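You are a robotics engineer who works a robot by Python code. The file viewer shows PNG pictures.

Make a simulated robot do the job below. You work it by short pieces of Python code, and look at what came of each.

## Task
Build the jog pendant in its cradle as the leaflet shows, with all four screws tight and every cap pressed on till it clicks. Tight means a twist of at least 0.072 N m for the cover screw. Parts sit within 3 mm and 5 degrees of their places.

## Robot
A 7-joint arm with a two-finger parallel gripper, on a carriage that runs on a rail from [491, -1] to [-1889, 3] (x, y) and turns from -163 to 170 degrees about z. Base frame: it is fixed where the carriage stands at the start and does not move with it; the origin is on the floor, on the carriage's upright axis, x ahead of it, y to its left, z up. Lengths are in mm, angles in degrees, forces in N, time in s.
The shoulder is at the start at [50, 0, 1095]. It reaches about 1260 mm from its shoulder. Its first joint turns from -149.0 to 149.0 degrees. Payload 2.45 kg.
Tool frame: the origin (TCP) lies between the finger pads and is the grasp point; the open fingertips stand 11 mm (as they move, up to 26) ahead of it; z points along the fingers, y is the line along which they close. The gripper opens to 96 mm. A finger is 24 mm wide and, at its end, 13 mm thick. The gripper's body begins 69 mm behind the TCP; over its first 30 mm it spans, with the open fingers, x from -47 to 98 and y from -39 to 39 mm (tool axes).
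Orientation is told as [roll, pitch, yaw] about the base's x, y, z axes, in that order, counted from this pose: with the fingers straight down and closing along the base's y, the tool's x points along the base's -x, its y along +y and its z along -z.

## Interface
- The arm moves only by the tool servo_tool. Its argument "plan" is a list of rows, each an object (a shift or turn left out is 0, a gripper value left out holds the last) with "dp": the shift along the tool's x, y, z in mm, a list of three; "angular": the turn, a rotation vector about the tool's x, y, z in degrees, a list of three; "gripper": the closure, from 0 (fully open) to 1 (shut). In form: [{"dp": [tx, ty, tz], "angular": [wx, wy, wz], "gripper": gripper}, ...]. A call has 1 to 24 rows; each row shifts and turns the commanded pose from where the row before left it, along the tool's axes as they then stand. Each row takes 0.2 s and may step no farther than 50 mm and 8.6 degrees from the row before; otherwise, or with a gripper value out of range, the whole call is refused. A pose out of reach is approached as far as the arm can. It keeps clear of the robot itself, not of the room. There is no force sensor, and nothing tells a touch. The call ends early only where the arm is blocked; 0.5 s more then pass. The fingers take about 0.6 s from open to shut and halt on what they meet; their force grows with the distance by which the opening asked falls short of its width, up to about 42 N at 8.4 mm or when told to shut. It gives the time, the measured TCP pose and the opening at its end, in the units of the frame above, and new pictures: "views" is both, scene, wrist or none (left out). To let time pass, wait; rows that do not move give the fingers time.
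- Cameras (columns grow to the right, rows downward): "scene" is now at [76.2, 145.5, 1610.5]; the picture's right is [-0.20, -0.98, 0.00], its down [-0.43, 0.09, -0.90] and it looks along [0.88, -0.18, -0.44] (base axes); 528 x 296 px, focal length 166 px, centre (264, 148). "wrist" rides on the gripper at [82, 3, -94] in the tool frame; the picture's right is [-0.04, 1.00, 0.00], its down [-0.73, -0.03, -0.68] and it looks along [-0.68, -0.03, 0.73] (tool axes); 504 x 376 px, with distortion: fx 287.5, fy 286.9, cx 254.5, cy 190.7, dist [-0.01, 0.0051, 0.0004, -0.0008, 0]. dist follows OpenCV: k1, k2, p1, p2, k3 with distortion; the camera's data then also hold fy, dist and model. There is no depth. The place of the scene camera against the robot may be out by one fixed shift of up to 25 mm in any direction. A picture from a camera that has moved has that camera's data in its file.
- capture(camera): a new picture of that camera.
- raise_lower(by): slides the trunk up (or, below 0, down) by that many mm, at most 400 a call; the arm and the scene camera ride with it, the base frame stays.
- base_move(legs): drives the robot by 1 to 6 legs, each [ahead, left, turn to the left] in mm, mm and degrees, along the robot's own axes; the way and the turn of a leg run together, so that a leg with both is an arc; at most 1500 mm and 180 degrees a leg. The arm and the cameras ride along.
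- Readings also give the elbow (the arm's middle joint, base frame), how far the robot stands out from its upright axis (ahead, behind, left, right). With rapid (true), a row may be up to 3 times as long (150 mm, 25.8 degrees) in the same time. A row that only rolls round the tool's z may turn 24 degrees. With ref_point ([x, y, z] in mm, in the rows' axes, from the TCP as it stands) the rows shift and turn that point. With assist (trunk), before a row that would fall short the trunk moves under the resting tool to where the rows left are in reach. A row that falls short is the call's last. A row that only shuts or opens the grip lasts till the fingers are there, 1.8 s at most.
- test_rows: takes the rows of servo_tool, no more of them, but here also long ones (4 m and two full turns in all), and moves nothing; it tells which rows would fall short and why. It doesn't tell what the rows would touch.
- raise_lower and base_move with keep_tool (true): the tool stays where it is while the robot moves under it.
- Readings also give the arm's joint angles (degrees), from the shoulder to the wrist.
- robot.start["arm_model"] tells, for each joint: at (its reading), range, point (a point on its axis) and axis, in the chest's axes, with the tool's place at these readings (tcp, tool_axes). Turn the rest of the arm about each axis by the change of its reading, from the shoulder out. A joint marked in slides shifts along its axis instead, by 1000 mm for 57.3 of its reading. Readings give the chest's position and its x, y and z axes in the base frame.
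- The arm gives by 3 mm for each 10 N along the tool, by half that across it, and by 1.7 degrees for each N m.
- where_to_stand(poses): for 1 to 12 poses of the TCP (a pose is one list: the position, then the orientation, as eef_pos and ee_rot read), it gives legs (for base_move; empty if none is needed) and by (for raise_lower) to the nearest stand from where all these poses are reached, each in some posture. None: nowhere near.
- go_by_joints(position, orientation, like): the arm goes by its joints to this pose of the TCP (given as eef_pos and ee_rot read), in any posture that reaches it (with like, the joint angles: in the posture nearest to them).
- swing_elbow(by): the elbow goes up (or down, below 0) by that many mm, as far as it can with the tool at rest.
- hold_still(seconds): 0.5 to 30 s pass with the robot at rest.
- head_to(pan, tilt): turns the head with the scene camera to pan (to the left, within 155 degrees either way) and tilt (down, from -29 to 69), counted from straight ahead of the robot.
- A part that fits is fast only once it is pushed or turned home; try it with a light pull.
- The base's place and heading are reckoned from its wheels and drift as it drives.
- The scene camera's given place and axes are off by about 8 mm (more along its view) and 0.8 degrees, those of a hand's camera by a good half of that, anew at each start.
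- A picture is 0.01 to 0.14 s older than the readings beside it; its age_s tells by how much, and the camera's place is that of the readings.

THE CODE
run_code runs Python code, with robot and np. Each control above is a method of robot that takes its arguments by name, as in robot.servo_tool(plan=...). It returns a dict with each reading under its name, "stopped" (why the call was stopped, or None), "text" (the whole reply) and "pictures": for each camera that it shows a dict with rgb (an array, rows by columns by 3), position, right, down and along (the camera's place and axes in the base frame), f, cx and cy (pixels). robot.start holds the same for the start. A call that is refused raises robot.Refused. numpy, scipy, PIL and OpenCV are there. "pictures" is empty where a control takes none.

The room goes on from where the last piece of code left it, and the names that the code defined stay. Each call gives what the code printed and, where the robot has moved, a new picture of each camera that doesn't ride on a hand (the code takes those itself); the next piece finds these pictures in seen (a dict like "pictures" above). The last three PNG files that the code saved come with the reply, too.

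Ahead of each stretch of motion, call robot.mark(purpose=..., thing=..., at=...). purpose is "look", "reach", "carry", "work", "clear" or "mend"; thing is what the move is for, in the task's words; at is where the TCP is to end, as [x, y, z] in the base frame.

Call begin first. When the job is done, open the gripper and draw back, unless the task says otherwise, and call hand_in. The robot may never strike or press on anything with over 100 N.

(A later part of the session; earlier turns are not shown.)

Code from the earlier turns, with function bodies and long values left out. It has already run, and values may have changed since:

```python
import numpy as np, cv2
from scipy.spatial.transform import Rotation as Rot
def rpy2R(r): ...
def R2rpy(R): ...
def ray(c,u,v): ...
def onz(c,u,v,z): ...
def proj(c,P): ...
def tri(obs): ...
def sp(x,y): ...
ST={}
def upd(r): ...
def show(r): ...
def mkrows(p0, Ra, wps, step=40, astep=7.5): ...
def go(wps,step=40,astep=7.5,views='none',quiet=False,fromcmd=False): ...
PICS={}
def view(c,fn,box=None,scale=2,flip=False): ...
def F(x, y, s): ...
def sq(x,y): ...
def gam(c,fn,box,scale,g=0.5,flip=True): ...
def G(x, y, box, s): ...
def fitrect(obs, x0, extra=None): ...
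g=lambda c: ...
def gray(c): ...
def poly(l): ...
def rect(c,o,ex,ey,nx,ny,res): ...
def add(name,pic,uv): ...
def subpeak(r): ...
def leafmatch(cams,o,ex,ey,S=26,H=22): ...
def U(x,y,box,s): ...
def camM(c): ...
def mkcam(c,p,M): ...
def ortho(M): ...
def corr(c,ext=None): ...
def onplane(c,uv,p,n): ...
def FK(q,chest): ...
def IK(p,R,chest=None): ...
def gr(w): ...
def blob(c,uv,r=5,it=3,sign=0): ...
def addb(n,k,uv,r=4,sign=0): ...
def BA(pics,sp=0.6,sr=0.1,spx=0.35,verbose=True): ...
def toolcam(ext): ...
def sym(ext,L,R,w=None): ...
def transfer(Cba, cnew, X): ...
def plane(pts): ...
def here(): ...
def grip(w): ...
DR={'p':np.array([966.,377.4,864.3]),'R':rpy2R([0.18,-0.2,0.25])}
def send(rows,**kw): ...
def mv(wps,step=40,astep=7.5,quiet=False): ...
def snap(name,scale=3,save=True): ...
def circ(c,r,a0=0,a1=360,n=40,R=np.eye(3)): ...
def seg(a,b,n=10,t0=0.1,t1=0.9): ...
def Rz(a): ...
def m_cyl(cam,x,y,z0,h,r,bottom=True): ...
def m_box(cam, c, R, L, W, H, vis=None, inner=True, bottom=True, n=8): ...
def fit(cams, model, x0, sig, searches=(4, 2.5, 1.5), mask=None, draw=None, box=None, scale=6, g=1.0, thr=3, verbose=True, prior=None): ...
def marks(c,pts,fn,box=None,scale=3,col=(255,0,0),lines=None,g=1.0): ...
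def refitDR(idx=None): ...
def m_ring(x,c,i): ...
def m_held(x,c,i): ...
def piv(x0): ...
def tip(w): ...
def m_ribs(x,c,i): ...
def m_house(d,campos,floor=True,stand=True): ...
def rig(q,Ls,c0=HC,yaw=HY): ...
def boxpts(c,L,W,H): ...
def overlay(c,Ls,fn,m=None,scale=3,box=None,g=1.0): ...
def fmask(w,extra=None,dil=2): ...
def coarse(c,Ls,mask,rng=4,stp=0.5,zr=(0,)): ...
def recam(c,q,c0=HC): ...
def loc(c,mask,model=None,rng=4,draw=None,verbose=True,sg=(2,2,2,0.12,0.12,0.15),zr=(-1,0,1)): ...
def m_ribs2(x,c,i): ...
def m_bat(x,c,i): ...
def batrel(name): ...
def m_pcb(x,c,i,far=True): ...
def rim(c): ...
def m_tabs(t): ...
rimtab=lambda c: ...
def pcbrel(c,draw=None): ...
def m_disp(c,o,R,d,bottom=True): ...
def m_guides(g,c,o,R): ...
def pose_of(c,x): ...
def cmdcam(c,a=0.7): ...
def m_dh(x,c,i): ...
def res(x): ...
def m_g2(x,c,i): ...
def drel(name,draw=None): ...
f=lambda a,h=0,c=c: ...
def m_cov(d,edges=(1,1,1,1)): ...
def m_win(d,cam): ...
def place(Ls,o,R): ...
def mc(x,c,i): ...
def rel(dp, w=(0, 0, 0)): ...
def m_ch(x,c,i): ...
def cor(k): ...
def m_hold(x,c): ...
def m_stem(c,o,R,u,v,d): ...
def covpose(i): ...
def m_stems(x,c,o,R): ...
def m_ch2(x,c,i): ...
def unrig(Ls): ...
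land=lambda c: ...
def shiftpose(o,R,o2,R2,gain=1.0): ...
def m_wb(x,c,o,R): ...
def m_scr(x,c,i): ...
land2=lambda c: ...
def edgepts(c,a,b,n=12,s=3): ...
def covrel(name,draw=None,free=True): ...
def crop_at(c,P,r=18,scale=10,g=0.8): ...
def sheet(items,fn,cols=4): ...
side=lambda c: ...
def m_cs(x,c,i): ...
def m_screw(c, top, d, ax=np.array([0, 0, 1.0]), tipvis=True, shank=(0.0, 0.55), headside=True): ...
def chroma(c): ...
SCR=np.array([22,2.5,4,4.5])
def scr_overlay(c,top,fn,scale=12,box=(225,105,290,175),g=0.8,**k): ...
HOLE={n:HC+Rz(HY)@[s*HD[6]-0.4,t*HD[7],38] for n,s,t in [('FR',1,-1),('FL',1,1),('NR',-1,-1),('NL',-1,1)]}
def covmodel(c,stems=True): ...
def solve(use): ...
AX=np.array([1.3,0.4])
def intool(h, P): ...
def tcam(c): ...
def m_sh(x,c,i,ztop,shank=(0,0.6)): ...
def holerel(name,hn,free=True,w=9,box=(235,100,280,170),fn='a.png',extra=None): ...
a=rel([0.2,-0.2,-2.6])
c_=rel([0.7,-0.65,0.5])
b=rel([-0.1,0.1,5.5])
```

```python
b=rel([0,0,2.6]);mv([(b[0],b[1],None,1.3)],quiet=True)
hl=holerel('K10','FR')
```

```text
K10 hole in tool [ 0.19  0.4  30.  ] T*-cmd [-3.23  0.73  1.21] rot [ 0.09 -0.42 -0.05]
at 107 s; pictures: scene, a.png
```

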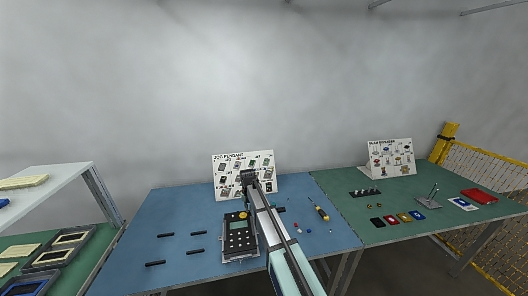

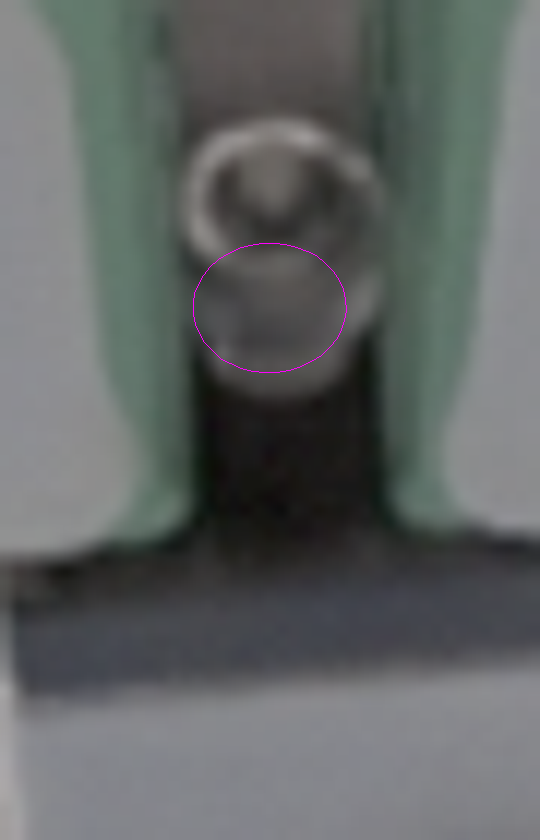

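```python
def spin(deg,g=None,quiet=False):
    n=int(np.ceil(abs(deg)/23.9));rows=[{'angular':[0,0,deg/n]} for _ in range(n)]
    if g is not None: rows[0]['gripper']=g
    r=send(rows);T,Rt=here()
    if not quiet: print('t',r['t'],'j7',r['joint angles'][6],'open',r['opening'],'T-cmd',T-DR['p'],'yaw lag',Rot.from_matrix(DR['R'].T@Rt).as_rotvec(degrees=True))
    return r
robot.mark(purpose='work',thing='cover screw',at=[1091,107,898])
spin(167)
hl=holerel('K11','FR',box=(225,100,290,170))
```

```text
t 109.3 j7 -0.5 open 9.1 T-cmd [0.2  0.31 0.97] yaw lag [ 0.15 -0.18 -0.06]
code44:19: RuntimeWarning: invalid value encountered in cast
  if mask is not None: ok&=mask[np.clip(m[:,1].astype(int),0,375),np.clip(m[:,0].astype(int),0,503)]==0
code29:47: RuntimeWarning: invalid value encountered in cast
  if mk is not None: ok&=mk[np.clip(m[:,1].round().astype(int),0,375),np.clip(m[:,0].round().astype(int),0,503)]==0
K11 hole in tool [ 0.85  0.58 29.09] T*-cmd [-1.3   0.04  0.31] rot [-0.12 -0.2   0.06]
at 109 s; pictures: scene, a.png
```

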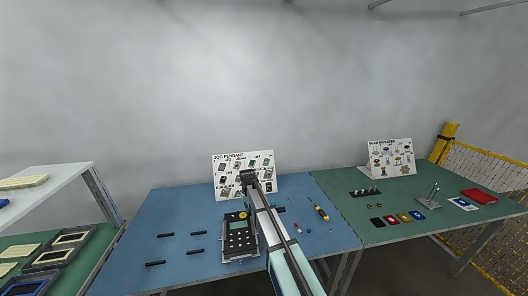

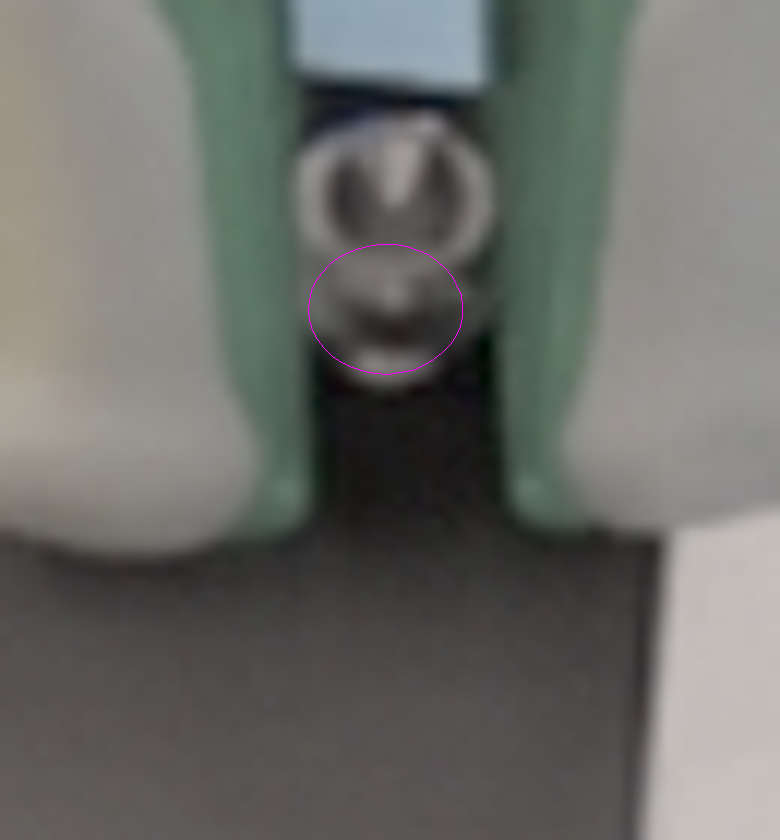

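```python
import warnings;warnings.filterwarnings('ignore')
spin(167)
hl=holerel('K12','FR',box=(225,100,290,170))
```

```text
t 111.2 j7 166.9 open 9.1 T-cmd [-1.55  0.49  1.14] yaw lag [-0.24  0.1   0.29]
K12 hole in tool [ 0.46 -0.88 28.67] T*-cmd [-3.13 -0.72 -0.11] rot [-0.19 -0.18 -0.29]
at 111 s; pictures: scene, a.png
```

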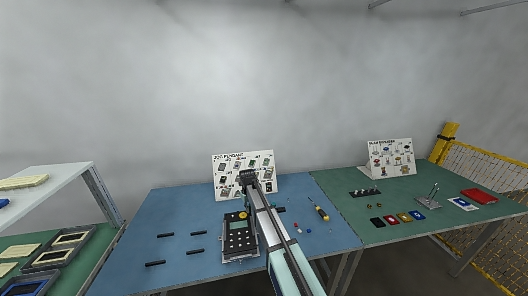

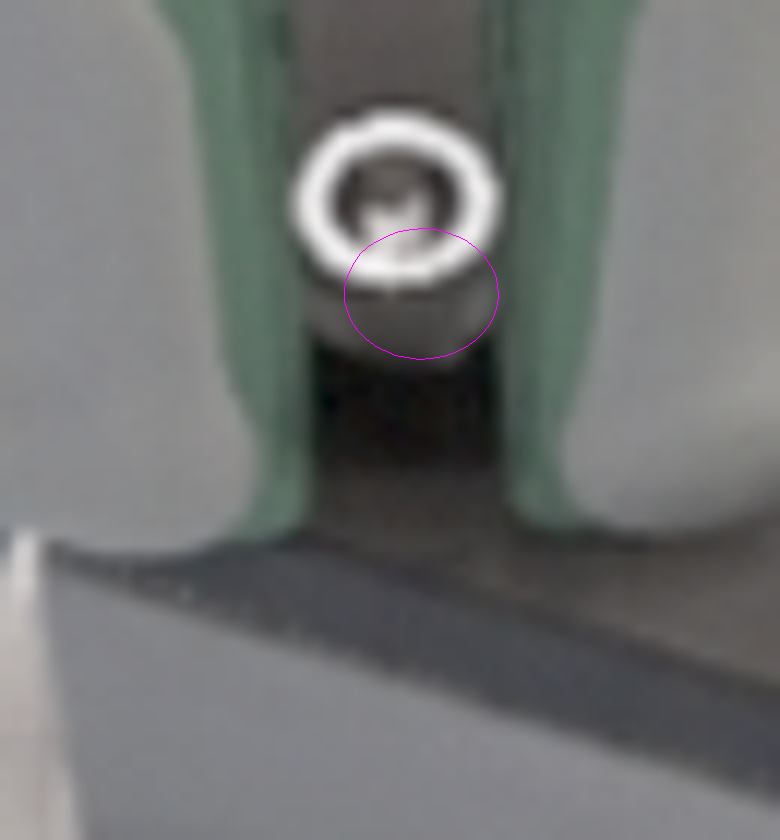

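```python
grip(15)
hl=holerel('K13','FR',w=15,fn=None)
spin(-334)
hl=holerel('K14','FR',w=15,fn=None)
sheet([marks(PICS[k],[],'/tmp/t.png',(230,115,285,170),9,g=0.6) for k in('K12','K13','K14')],'a.png',3)
view(PICS['K14'],'b.png',scale=2,flip=True)
```

```text
opening 14.5 
K13 hole in tool [-1.09  0.94 30.19] T*-cmd [-2.45  1.42  1.41] rot [ 0.13 -0.32  0.  ]
t 115.1 j7 -167.6 open 14.5 T-cmd [-0.61  0.51  0.59] yaw lag [-0.11  0.07 -0.24]
K14 hole in tool [ 0.17  0.6  28.39] T*-cmd [-3.03  1.08 -0.4 ] rot [-0.11 -0.07  0.24]
at 115 s; pictures: scene, a.png, b.png
```

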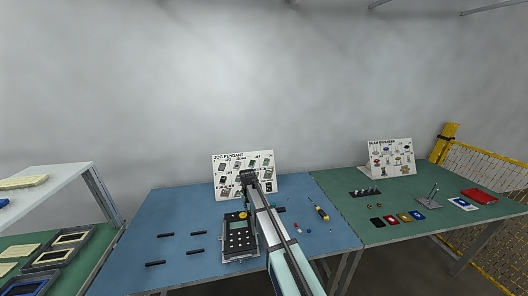

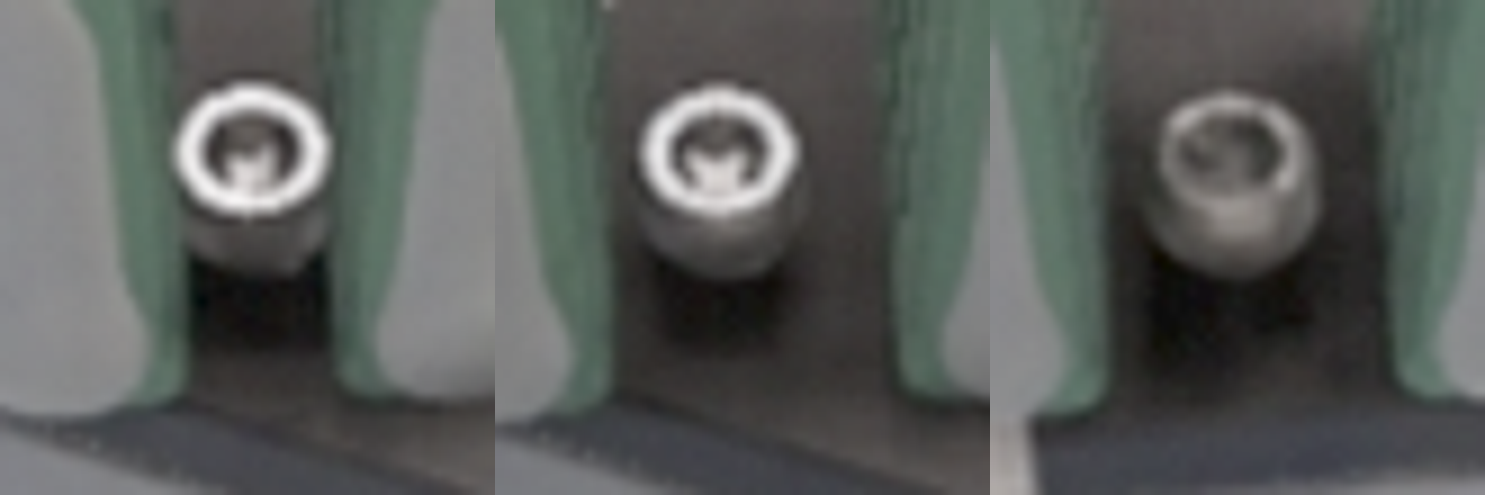

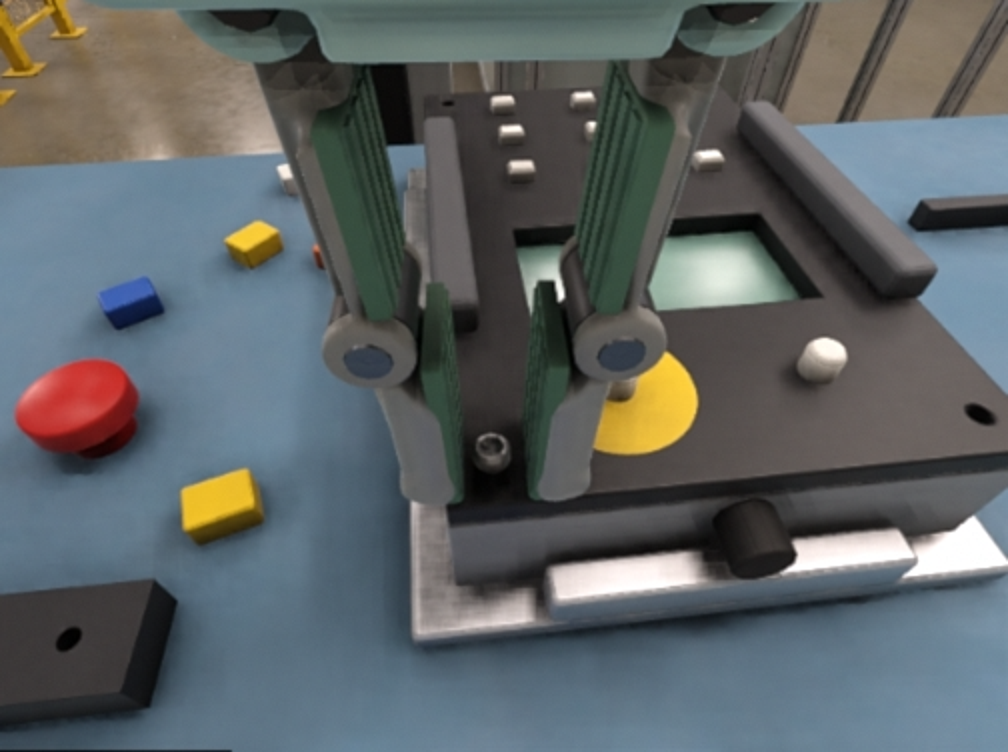

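```python
def headz(name,hl,draw=None):
    t=tcam(PICS[name])
    def m(x,c,i):
        return [circ([1.2,x[1],x[0]],3.9,110,250,10),circ([1.2,x[1],x[0]+4.6],4.4,-60,60,10)]
    q=coarse(t,m([21,0.4],t,0),None,rng=0.01,zr=np.arange(-1,5,0.25))
    x=fit([t],m,[21+q[2],0.4],[2,1],searches=(1.5,1),verbose=False)
    print(name,'head top z',round(x[0],2),'y',round(x[1],2),'top over cover',round(hl[2]-x[0],2))
    return marks(t,[],'/tmp/t.png',(230,115,285,170),9,g=0.6,lines=[proj(t,l) for l in m(x,t,0)])
i14=headz('K14',hl)
grip(0)
hl=holerel('K15','FR',fn=None)
spin(334)
hl=holerel('K16','FR',fn=None)
grip(15)
spin(-334)
hl=holerel('K17','FR',w=15,fn=None);i17=headz('K17',hl)
sheet([i14,marks(PICS['K16'],[],'/tmp/t.png',(230,115,285,170),9,g=0.6),i17],'a.png',3)
```

```text
K14 head top z 21.51 y 0.68 top over cover 6.88
opening 9.1 
K15 hole in tool [ 0.09 -0.44 28.39] T*-cmd [-3.02  0.01 -0.39] rot [-0.13 -0.03  0.19]
t 119.5 j7 166.3 open 9.1 T-cmd [-1.06 -0.18  0.46] yaw lag [-0.1  -0.04 -0.29]
K16 hole in tool [-0.11 -0.31 28.34] T*-cmd [-2.73 -0.   -0.44] rot [-0.11  0.    0.29]
opening 14.3 
t 124.3 j7 -167.7 open 14.3 T-cmd [-0.81  0.3   1.19] yaw lag [-0.09  0.07 -0.26]
K17 hole in tool [-0.2   0.79 28.06] T*-cmd [-2.61  1.21 -0.73] rot [-0.1  -0.06  0.26]
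K17 head top z 21.31 y 0.6 top over cover 6.75
at 124 s; pictures: scene, a.png
```

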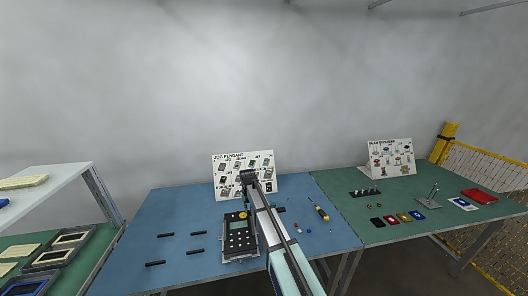

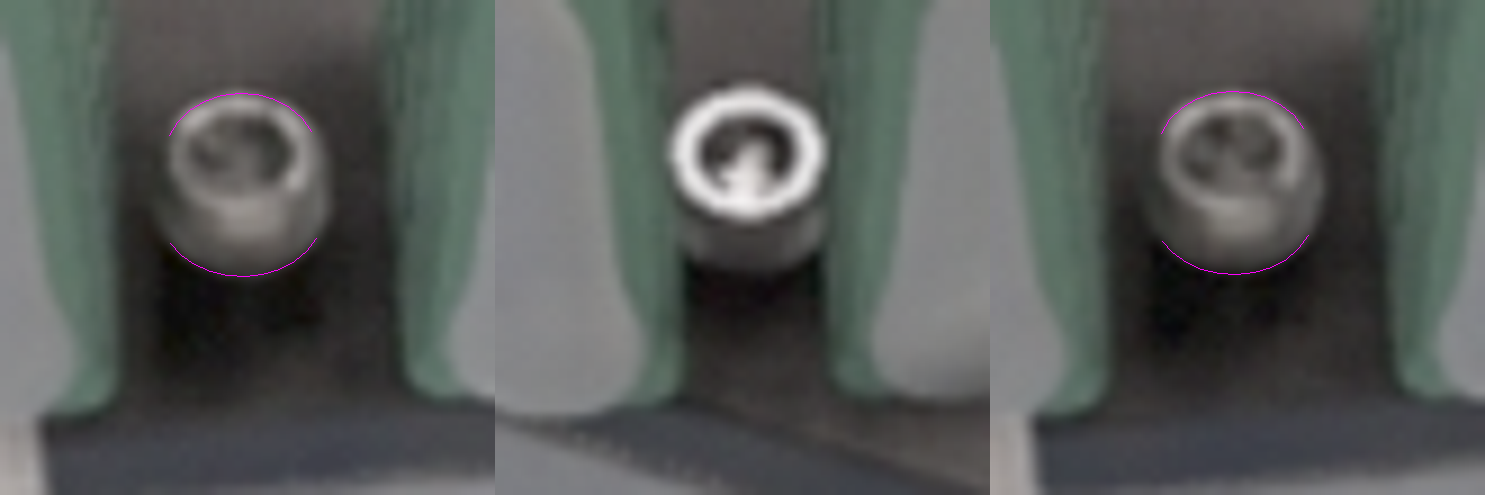

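```python
grip(0)
b=rel([0,0,2.2]);mv([(b[0],b[1],None,1.1)],quiet=True)
hl=holerel('K18','FR',fn=None)
spin(167)
hl=holerel('K19','FR',fn=None)
spin(167)
hl=holerel('K20','FR',fn=None)
sheet([marks(PICS[k],[],'/tmp/t.png',(230,115,285,170),9,g=0.6) for k in('K18','K19','K20')],'a.png',3)
```

```text
opening 8.7 
K18 hole in tool [-0.19 -0.18 28.1 ] T*-cmd [-2.73  0.25  1.53] rot [-0.14 -0.05  0.31]
t 127.4 j7 -0.8 open 8.7 T-cmd [0.15 0.06 1.89] yaw lag [ 0.18 -0.05 -0.36]
K19 hole in tool [ 0.52  0.59 28.09] T*-cmd [-1.55 -0.02  1.51] rot [-0.17 -0.08  0.36]
t 129.3 j7 166.7 open 8.7 T-cmd [ 0.03 -0.95  1.47] yaw lag [-0.04 -0.05  0.25]
K20 hole in tool [-0.3  -0.46 27.78] T*-cmd [-2.48 -0.11  1.2 ] rot [-0.05  0.03 -0.25]
at 129 s; pictures: scene, a.png
```

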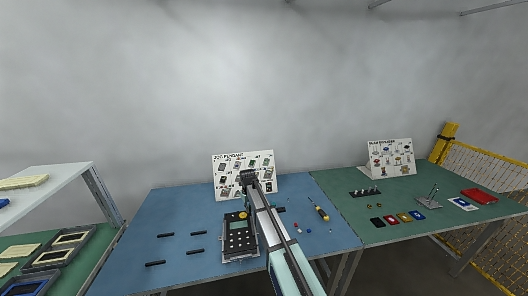

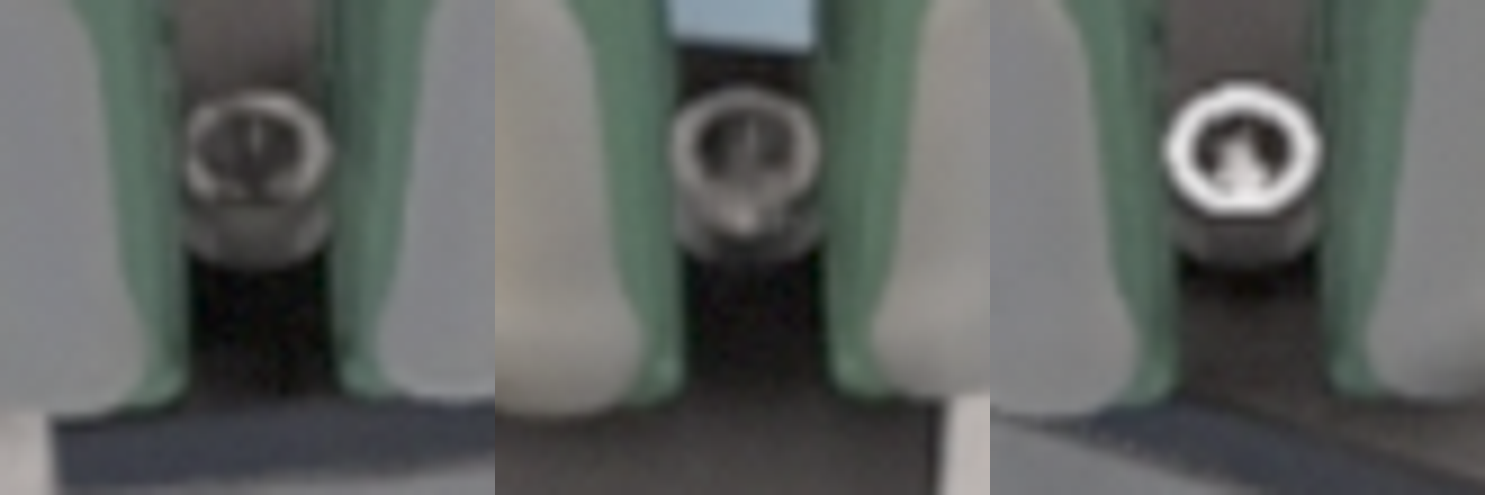

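```python
grip(15)
hl=holerel('K21','FR',w=15,fn=None)
b=rel([0,0,1.6]);mv([(b[0],b[1],None,0.8)],quiet=True)
hl=holerel('K22','FR',w=15,fn=None)
sheet([marks(PICS[k],[],'/tmp/t.png',(215,110,300,170),9,g=0.5) for k in('K21','K22')],'a.png',2)
```

```text
opening 14.1 
K21 hole in tool [-0.66 -0.35 27.8 ] T*-cmd [-2.23  0.12  1.22] rot [-0.07 -0.    0.04]
K22 hole in tool [-0.57 -0.36 27.81] T*-cmd [-2.32  0.12  2.83] rot [-0.06 -0.04  0.12]
at 131 s; pictures: scene, a.png
```

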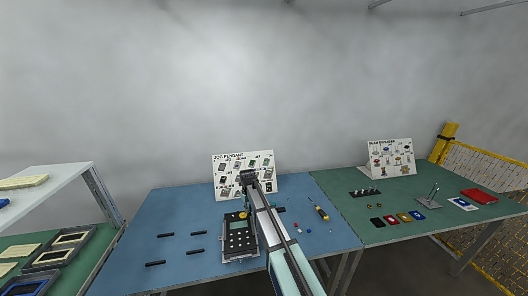

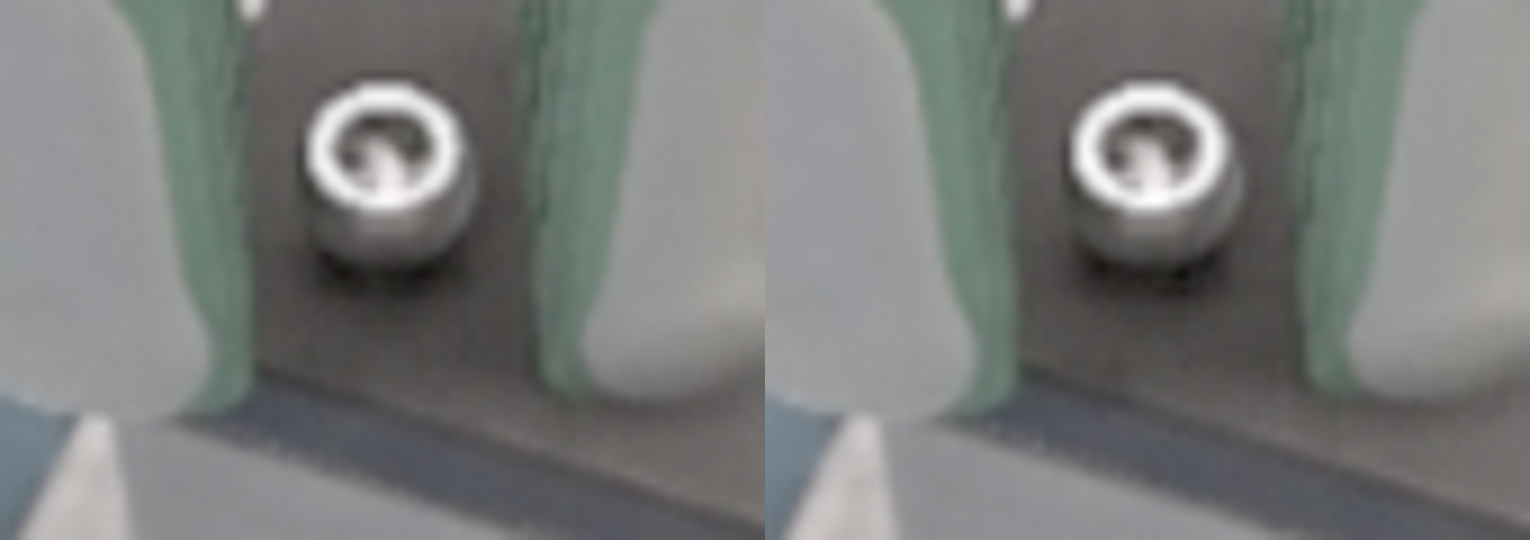

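```python
def locc(k,w): return loc(cor(k),fmask(w,[boxpts([1,0.5,30],10,10,10)]),model=covmodel,verbose=False,sg=(3,3,3,.12,.12,.15))
def m_head(x,c,i,full=False):
    X,Y,Z,rt,hh,rb=x;a=np.degrees(np.arctan2(c['position'][1]-Y,c['position'][0]-X))
    return [circ([X,Y,Z],rt,a+125,a+235,10),circ([X,Y,Z-hh],rb,a-50,a+50,10)]+([circ([X,Y,Z],rt,a-125,a+125,20)] if full else [])
b=rel([0,0,-4.6]);mv([(b[0],b[1],None,2.3)],quiet=True)
spin(-167);snap('K23',save=False)
spin(-167);hl=holerel('K24','FR',w=15,fn=None)
hs=[locc('K21',14),locc('K23',14),locc('K24',14)]
xh=fit(hs,lambda x,c,i:m_head(x,c,i,i==0),[*HOLE['FR'][:2],871+5.5,4,4.6,4.4],[1,1,2,.3,1,.1],searches=(2,1.5,1),draw='a.png',scale=9,g=0.6)
print(xh[:3]-HOLE['FR'])
```

```text
t 133.2 j7 -0.7 open 14.1 T-cmd [-0.5   1.57  0.08] yaw lag [-0.26 -0.2  -0.2 ]
t 135.1 j7 -167.7 open 14.1 T-cmd [ 0.79 -0.08  1.46] yaw lag [-0.21 -0.05 -0.2 ]
K24 hole in tool [-0.04  1.21 28.64] T*-cmd [-2.69  1.65 -0.95] rot [-0.21  0.06  0.2 ]
fit [1092.03  106.64  876.22    3.92    4.33    4.43] sd [0.04 0.04 0.08 0.04 0.2  0.1 ] n 79 med|e| 0.12
[ 0.73 -0.26  5.22]
at 135 s; pictures: scene, a.png
```

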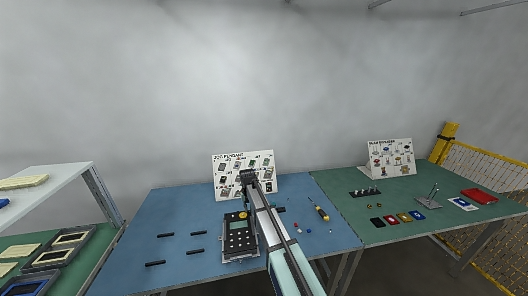

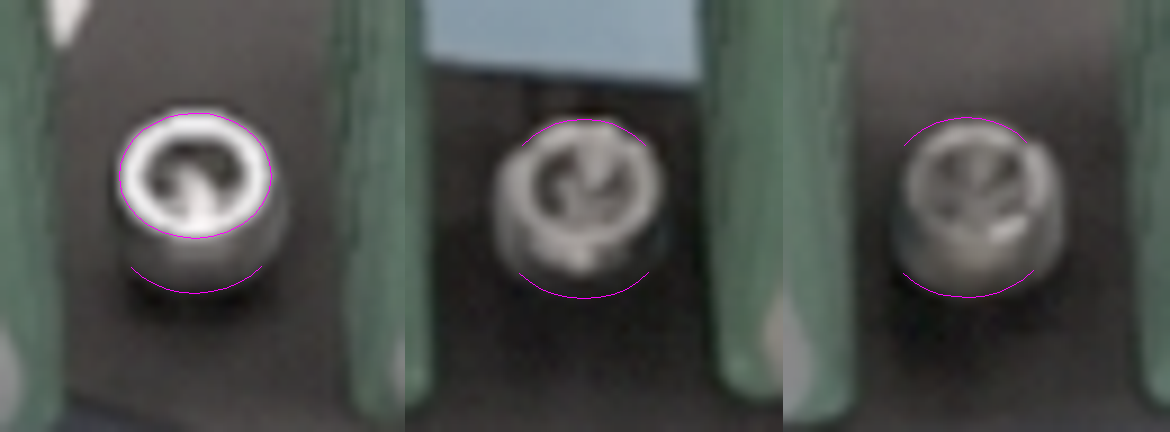

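```python
grip(0)
spin(167);hl=holerel('K25','FR',fn=None)
spin(167);hl=holerel('K26','FR',fn=None)
```

```text
opening 0.1 
t 137.6 j7 -0.4 open 0.1 T-cmd [-0.07  0.6   1.56] yaw lag [ 0.03  0.03 -0.09]
K25 hole in tool [ 1.27 -0.44 30.78] T*-cmd [-0.92  1.07  1.18] rot [-0.04  0.03  0.09]
t 139.5 j7 166.6 open 0.1 T-cmd [-0.87  0.69  1.12] yaw lag [-0.04  0.05 -0.05]
K26 hole in tool [-0.21 -0.21 30.64] T*-cmd [-2.7   0.12  1.05] rot [-0.02 -0.06  0.05]
at 139 s; pictures: scene
```

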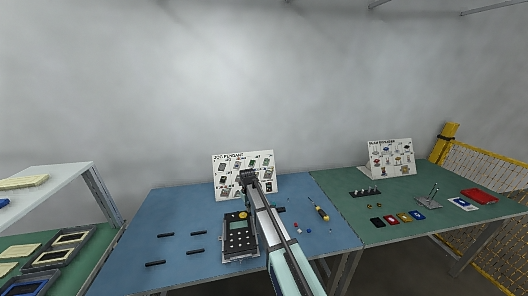

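```python
def curyaw():
    j=ST['r']['joint angles'];y0=-j[0]-j[6];y=R2rpy(DR['R'])[2];return y+360*round((y0-y)/360)
def vgo(wps,step=40,astep=18,quiet=False):
    # vertical tool; waypoints (pos, unwrapped yaw or None, opening or None[, step])
    W=[];p=DR['p'].copy();y=curyaw();fast=False
    for w in wps:
        p1=np.array(w[0],float);y1=y if w[1] is None else w[1];g=None if len(w)<3 or w[2] is None else gr(w[2]);st=w[3] if len(w)>3 else step
        n=max(1,int(np.ceil(max(np.linalg.norm(p1-p)/st,abs(y1-y)/astep)-1e-6)));fast|=abs(y1-y)/n>8.3
        W+=[(p+(p1-p)*i/n,rpy2R([0,0,y+(y1-y)*i/n]),g,999) for i in range(1,n+1)];p,y=p1,y1
    rows,_,_=mkrows(DR['p'],DR['R'],W,999,25)
    r=send(rows,**({'rapid':True} if fast else {}));T,Rt=here();ST['T'],ST['Rt']=T,Rt
    if not quiet: print('t',r['t'],'T',T,R2rpy(Rt),'open',r['opening'],'| T-cmd',T-DR['p'],Rot.from_matrix(Rt@DR['R'].T).as_rotvec(degrees=True),'j',r['joint angles'])
    return r
robot.mark(purpose='clear',thing='cover screw',at=[1091,107,925])
p=DR['p'].copy();y=curyaw();print(y)
vgo([(p+[0,0,10],None,14,10),(p+[0,0,28],y+10,20)],quiet=True)
robot.mark(purpose='reach',thing='cover screw',at=[1172,-155,868])
vgo([([1160,-125,915],y+170,20,26),([1173,-155,893],20,20,14)])
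K30=snap('K30',scale=2)
```

```text
-157.99999999999983
t 143.5 T [1173.42 -153.87  894.02] [-0.01 -0.22 20.33] open 20.0 | T-cmd [0.42 1.13 1.02] [ 0.07 -0.21  0.33] j [11.0, 91.1, 9.9, 9.9, 0.0, -90.8, -31.3]
at 143 s; pictures: scene, K30.png
```

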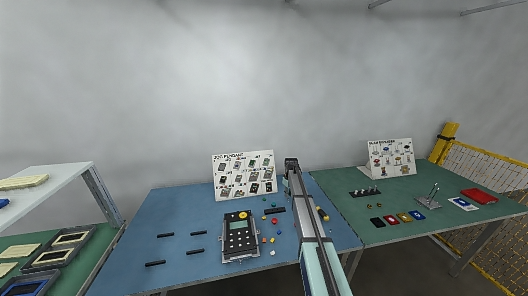

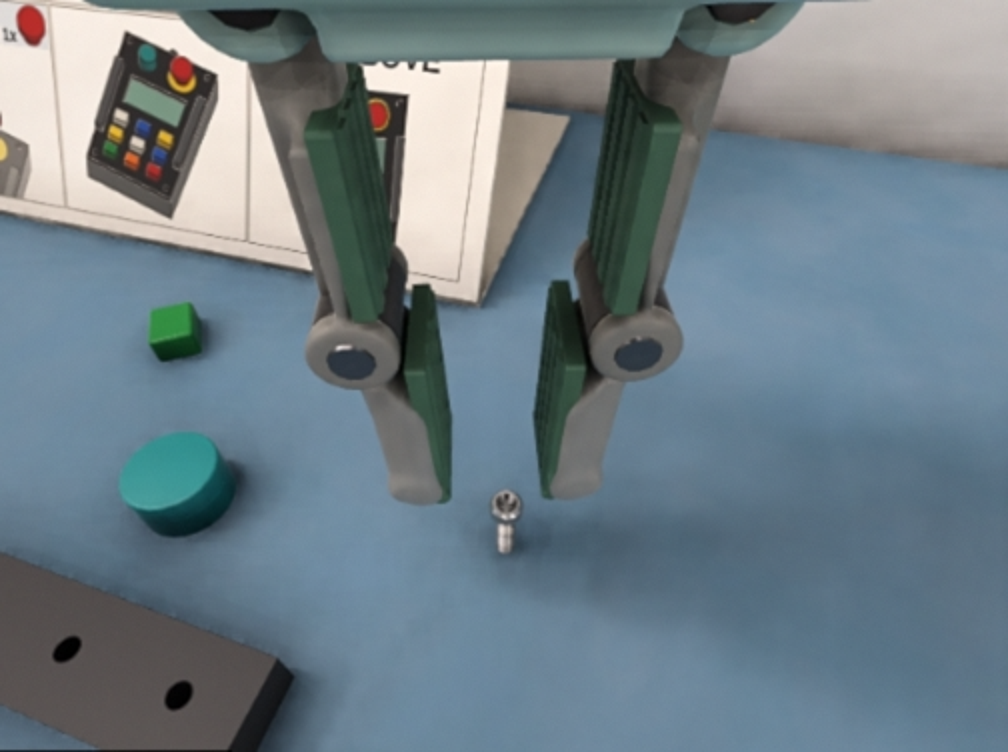

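```python
ZT2=819.2
def findscrew(c,guess,rng=6,fn=None):
    cc=cmdcam(c);ch=chroma(cc);m=lambda x,c,i:m_screw(c,[x[0],x[1],ZT2+26.3],SCR,shank=(0,0.45))
    q=coarse(ch,m(guess,cc,0)[-3:]+m(guess,cc,0)[:1],fmask(c['op']),rng=rng)
    x=fit([ch],lambda x,c,i:m(x,c,i)[-3:],np.array(guess[:2])+q[:2],[2,2],searches=(2,1.5,1),verbose=False)
    t=cc['Rt'].T@(np.r_[x,ZT2+26.3]-cc['T']);print('screw',x,'head top in tool',t)
    if fn:
        u,v=proj(cc,[*x,ZT2+14])[0];marks(cc,[],fn,(int(u-30),int(v-30),int(u+30),int(v+30)),9,lines=[proj(cc,l) for l in m(x,cc,0)])
    return x,t
def pickscrew(name,guess,rng=6):
    x,t=findscrew(cor(name),guess,rng,'a.png')
    d=DR['R']@[t[0]-AX[0],t[1]-AX[1],0];p=DR['p']+d
    vgo([([p[0],p[1],879],None,None,14),([p[0],p[1],866.7],None,None,6.5)])
    c=snap(name+'b',save=False);return findscrew(c,x,2,'b.png')
x,t=pickscrew('K30',onz(cmdcam(K30),*F(505,548,2),ZT2))
```

```text
screw [1173.71 -157.72] head top in tool [ 0.7  -3.06 47.8 ]
t 144.7 T [1175.73 -157.45  869.31] [-0.15 -0.21 20.21] open 20.0 | T-cmd [0.98 0.6  2.61] [-0.07 -0.25  0.21] j [11.2, 89.2, 9.9, 10.0, 0.0, -89.0, -31.4]
screw [1173.42 -157.63] head top in tool [ 1.51  0.84 21.97]
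at 145 s; pictures: scene, a.png, b.png
```

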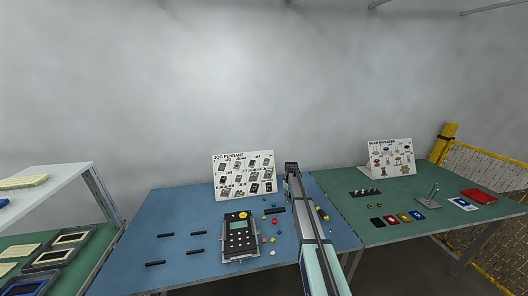

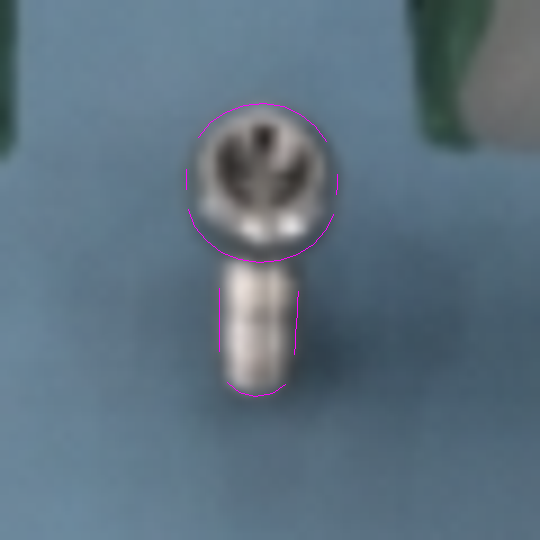

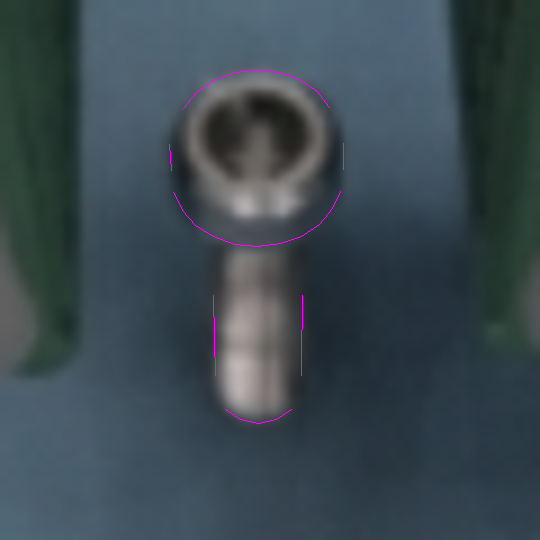

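```python
def az(p): return np.degrees(np.arctan2(p[1],p[0]-385))
def tipin(name,fn='b.png',ztop=22.0):
    t=tcam(PICS[name]);x=fit([t],lambda x,c,i:m_sh(x,c,i,ztop),[1.3,0.35,1.3,0.4],[0.7,0.1,2,2],searches=(2,1.5,1,1),verbose=False)
    print(name,'head xy',x[:2],'tip xy',x[2:]);return x
def carry(hn,name):
    H=HOLE[hn];y1=az(H)+167;p=DR['p'].copy();y=curyaw()
    tgt=np.array([H[0],H[1],0])+[1.9,-0.5,923.5]
    robot.mark(purpose='carry',thing='cover screw',at=[float(tgt[0]),float(tgt[1]),900.])
    d=tgt-p;d[2]=0;u=d/np.linalg.norm(d)
    vgo([(p+[0,0,18],None,None,10),(p+0.08*d+[0,0,70],y+0.12*(y1-y),None,26),(tgt-14*u+[0,0,13],y1,None,36),(tgt,y1,None,9)])
    hl=holerel(name,hn,fn=None);x=tipin(name);t=tcam(PICS[name])
    xh=fit([t],lambda x,c,i:[circ([x[0],x[1],hl[2]],3.1)],hl[:2],[2,2],searches=(2,1,1),thr=2,verbose=False);print('hole seen',xh)
    marks(t,[],'a.png',(230,90,285,170),11,g=0.6,lines=[proj(t,l) for l in m_sh(x,t,0,22.0)+[circ([*xh,hl[2]],3.1)]])
    return hl,xh,x
grip(0)
hl,xh,xs=carry('FL','K31')
```

```text
opening 8.7 
t 149.5 T [1093.35  232.88  925.34] [   0.1     0.18 -174.79] open 8.7 | T-cmd [-0.4   1.37  1.84] [-0.08 -0.19  0.03] j [-18.1, 93.5, 8.3, 8.3, -0.1, -93.4, -167.2]
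K31 hole in tool [ 0.23  0.04 53.78] T*-cmd [-2.69  0.8   0.57] rot [-0.08 -0.19  0.03]
K31 head xy [1.32 0.32] tip xy [1.02 0.88]
hole seen [-0.05 -0.18]
at 150 s; pictures: scene, a.png
```

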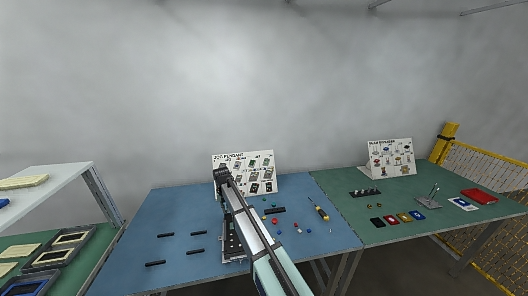

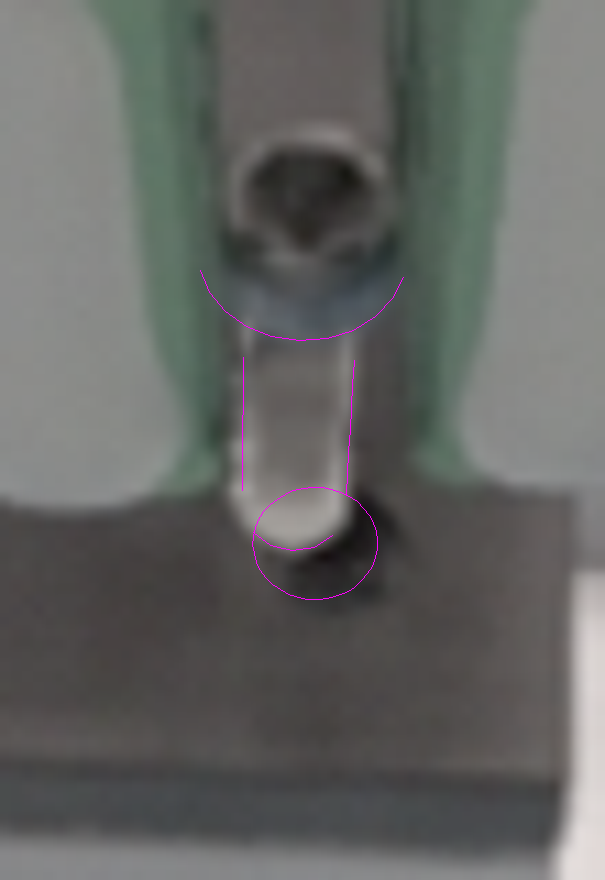

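```python
h=loc(cor('K31'),fmask(9,[boxpts([1,0.5,48],10,10,28)]),model=covmodel,sg=(3,3,3,.12,.12,.15))
overlay(h,rig(np.zeros(6),covmodel(h)),'a.png',g=0.6)
marks(cor('K31'),[],'b.png',(220,90,285,150),14,g=0.45)
```

```text
fit [ 2.1   1.3   0.99  0.25 -0.   -0.19] sd [0.17 0.12 0.15 0.07 0.06 0.05] n 124 med|e| 0.27
  T* [1091.06  232.31  924.07] [   0.34    0.15 -174.61] T*-cmd [-2.69  0.8   0.57]
at 150 s; pictures: a.png, b.png
```

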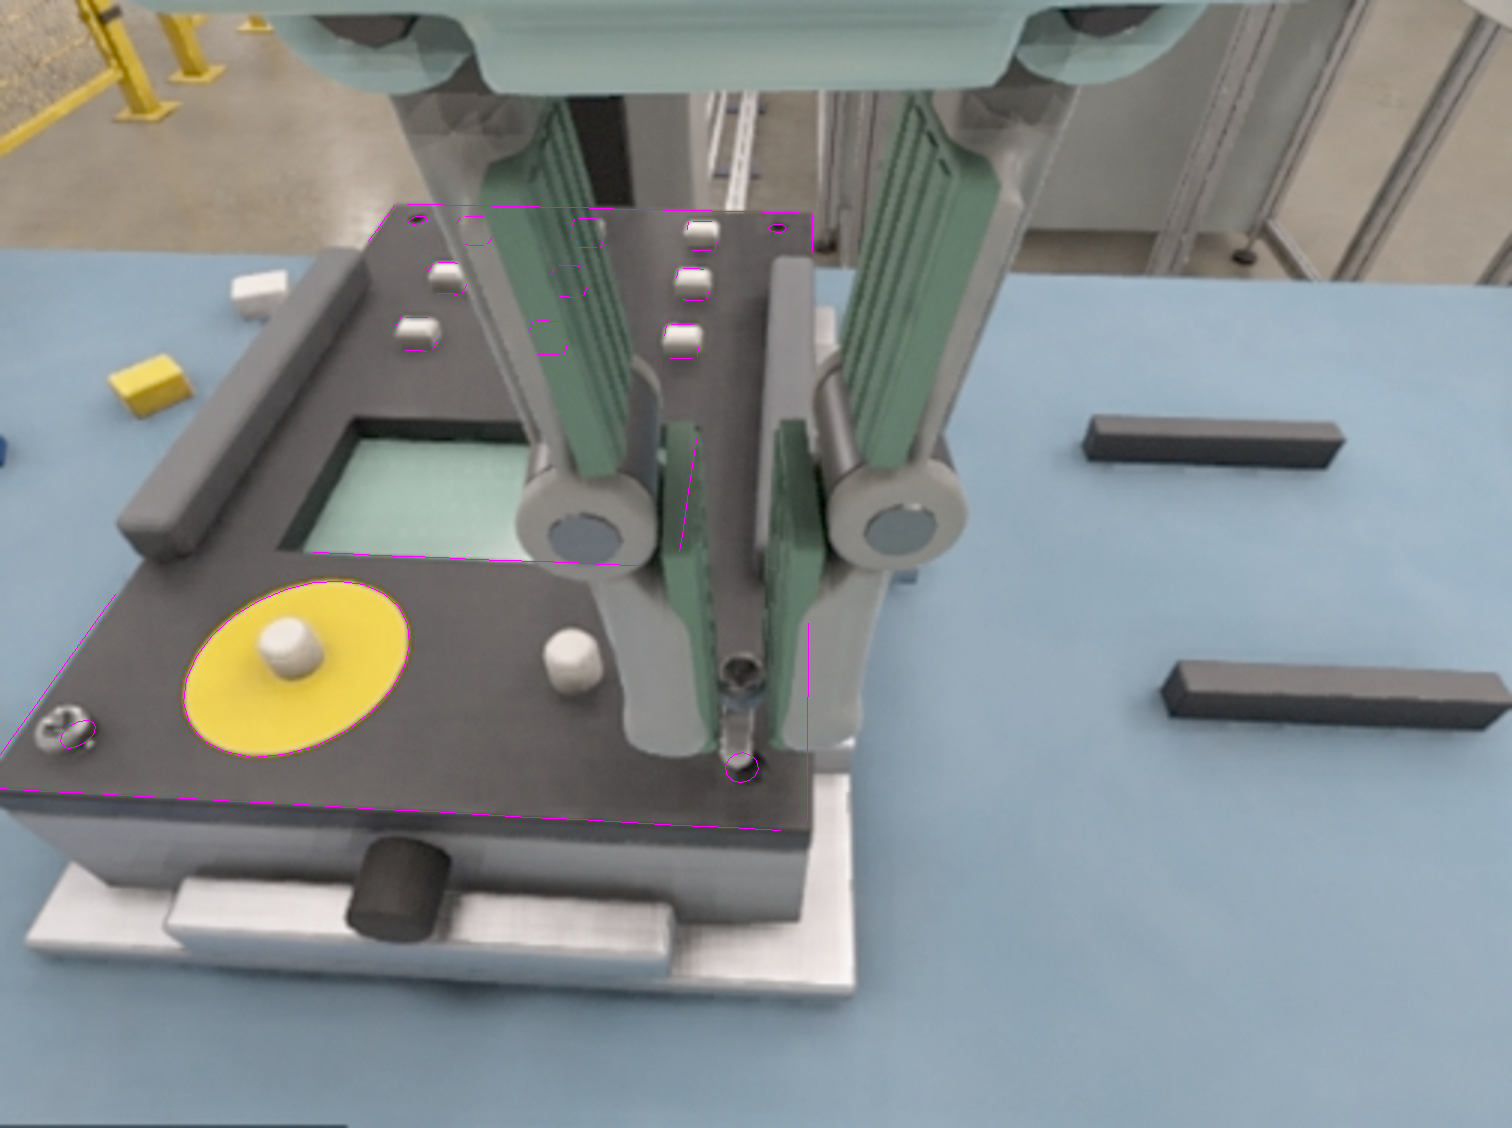

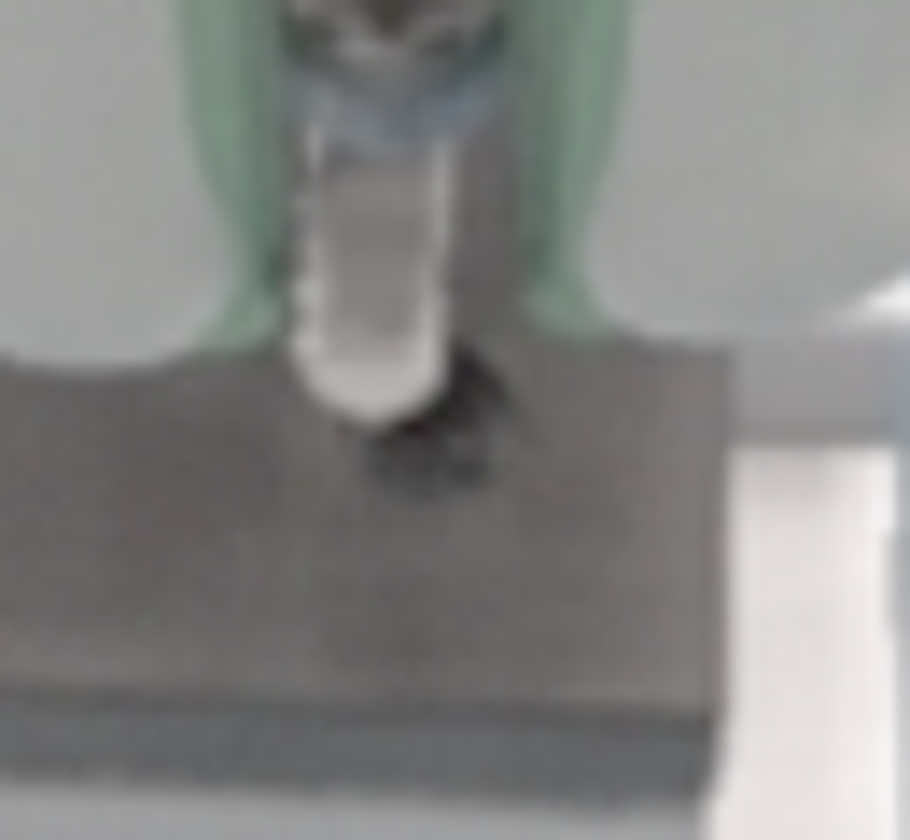

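```python
import inspect
hl=holerel('K32','FL',fn=None);x=tipin('K32');t=tcam(PICS['K32'])
marks(t,[],'a.png',(225,85,290,175),11,g=0.6,lines=[proj(t,l) for l in m_sh(x,t,0,22.0)+[circ([0.4,-1.1,hl[2]],3.1)]])
view(PICS['K32'],'b.png',scale=2,flip=True)
```

```text
K32 hole in tool [ 0.21  0.04 53.78] T*-cmd [-2.67  0.81  0.57] rot [-0.08 -0.19  0.03]
K32 head xy [1.39 0.33] tip xy [1.01 0.9 ]
at 150 s; pictures: a.png, b.png
```

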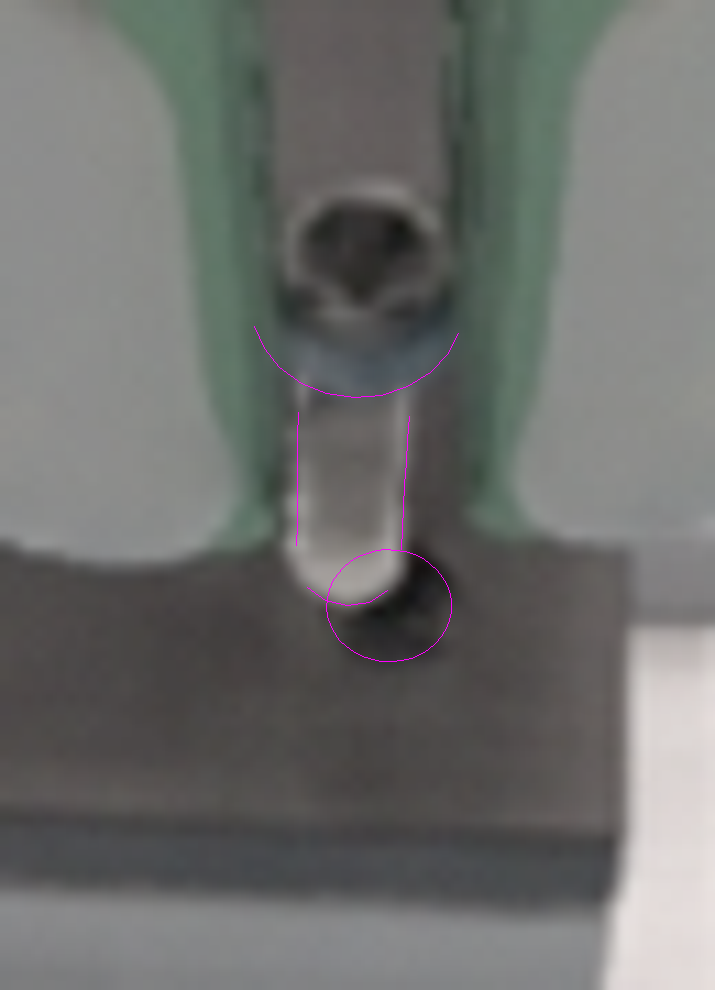

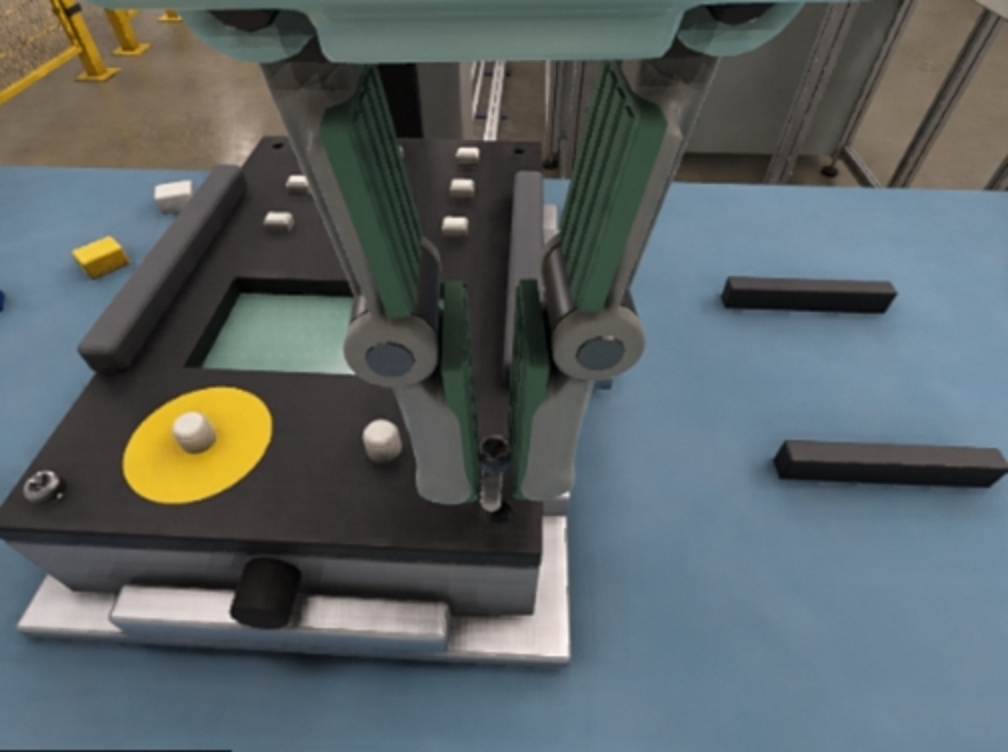

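```python
robot.mark(purpose='carry',thing='cover screw',at=[1093.5,233.5,900.])
p,R=rel([-0.2,-2.0,4.3]);mv([(p,R,None)])
def holeview(name,hn,dy=-1.1,dx=0.2,ztop=22.0):
    hl=holerel(name,hn,fn=None);x=tipin(name,ztop=ztop);t=tcam(PICS[name])
    marks(t,[],'a.png',(230,90,285,170),11,g=0.6,lines=[proj(t,l) for l in m_sh(x,t,0,ztop)+[circ(hl+[dx,dy,0],3.1)]])
    return hl,x
holeview('K33','FL')
```

```text
t 150.1 T [1092.88  235.13  919.3 ] [   0.13    0.14 -174.87] open 8.7 | T-cmd [-0.49  1.64  0.1 ] [-0.12 -0.15 -0.04] eef-cmd [ 0.44 -0.98  1.2 ] j [-18.3, 93.2, 8.3, 8.3, -0.1, -93.1, -167.0]
K33 hole in tool [ 0.74  2.25 49.72] T*-cmd [-2.99  0.94  0.81] rot [-0.12 -0.15 -0.04]
K33 head xy [1.3  0.29] tip xy [0.96 0.94]
at 150 s; pictures: scene, a.png
```

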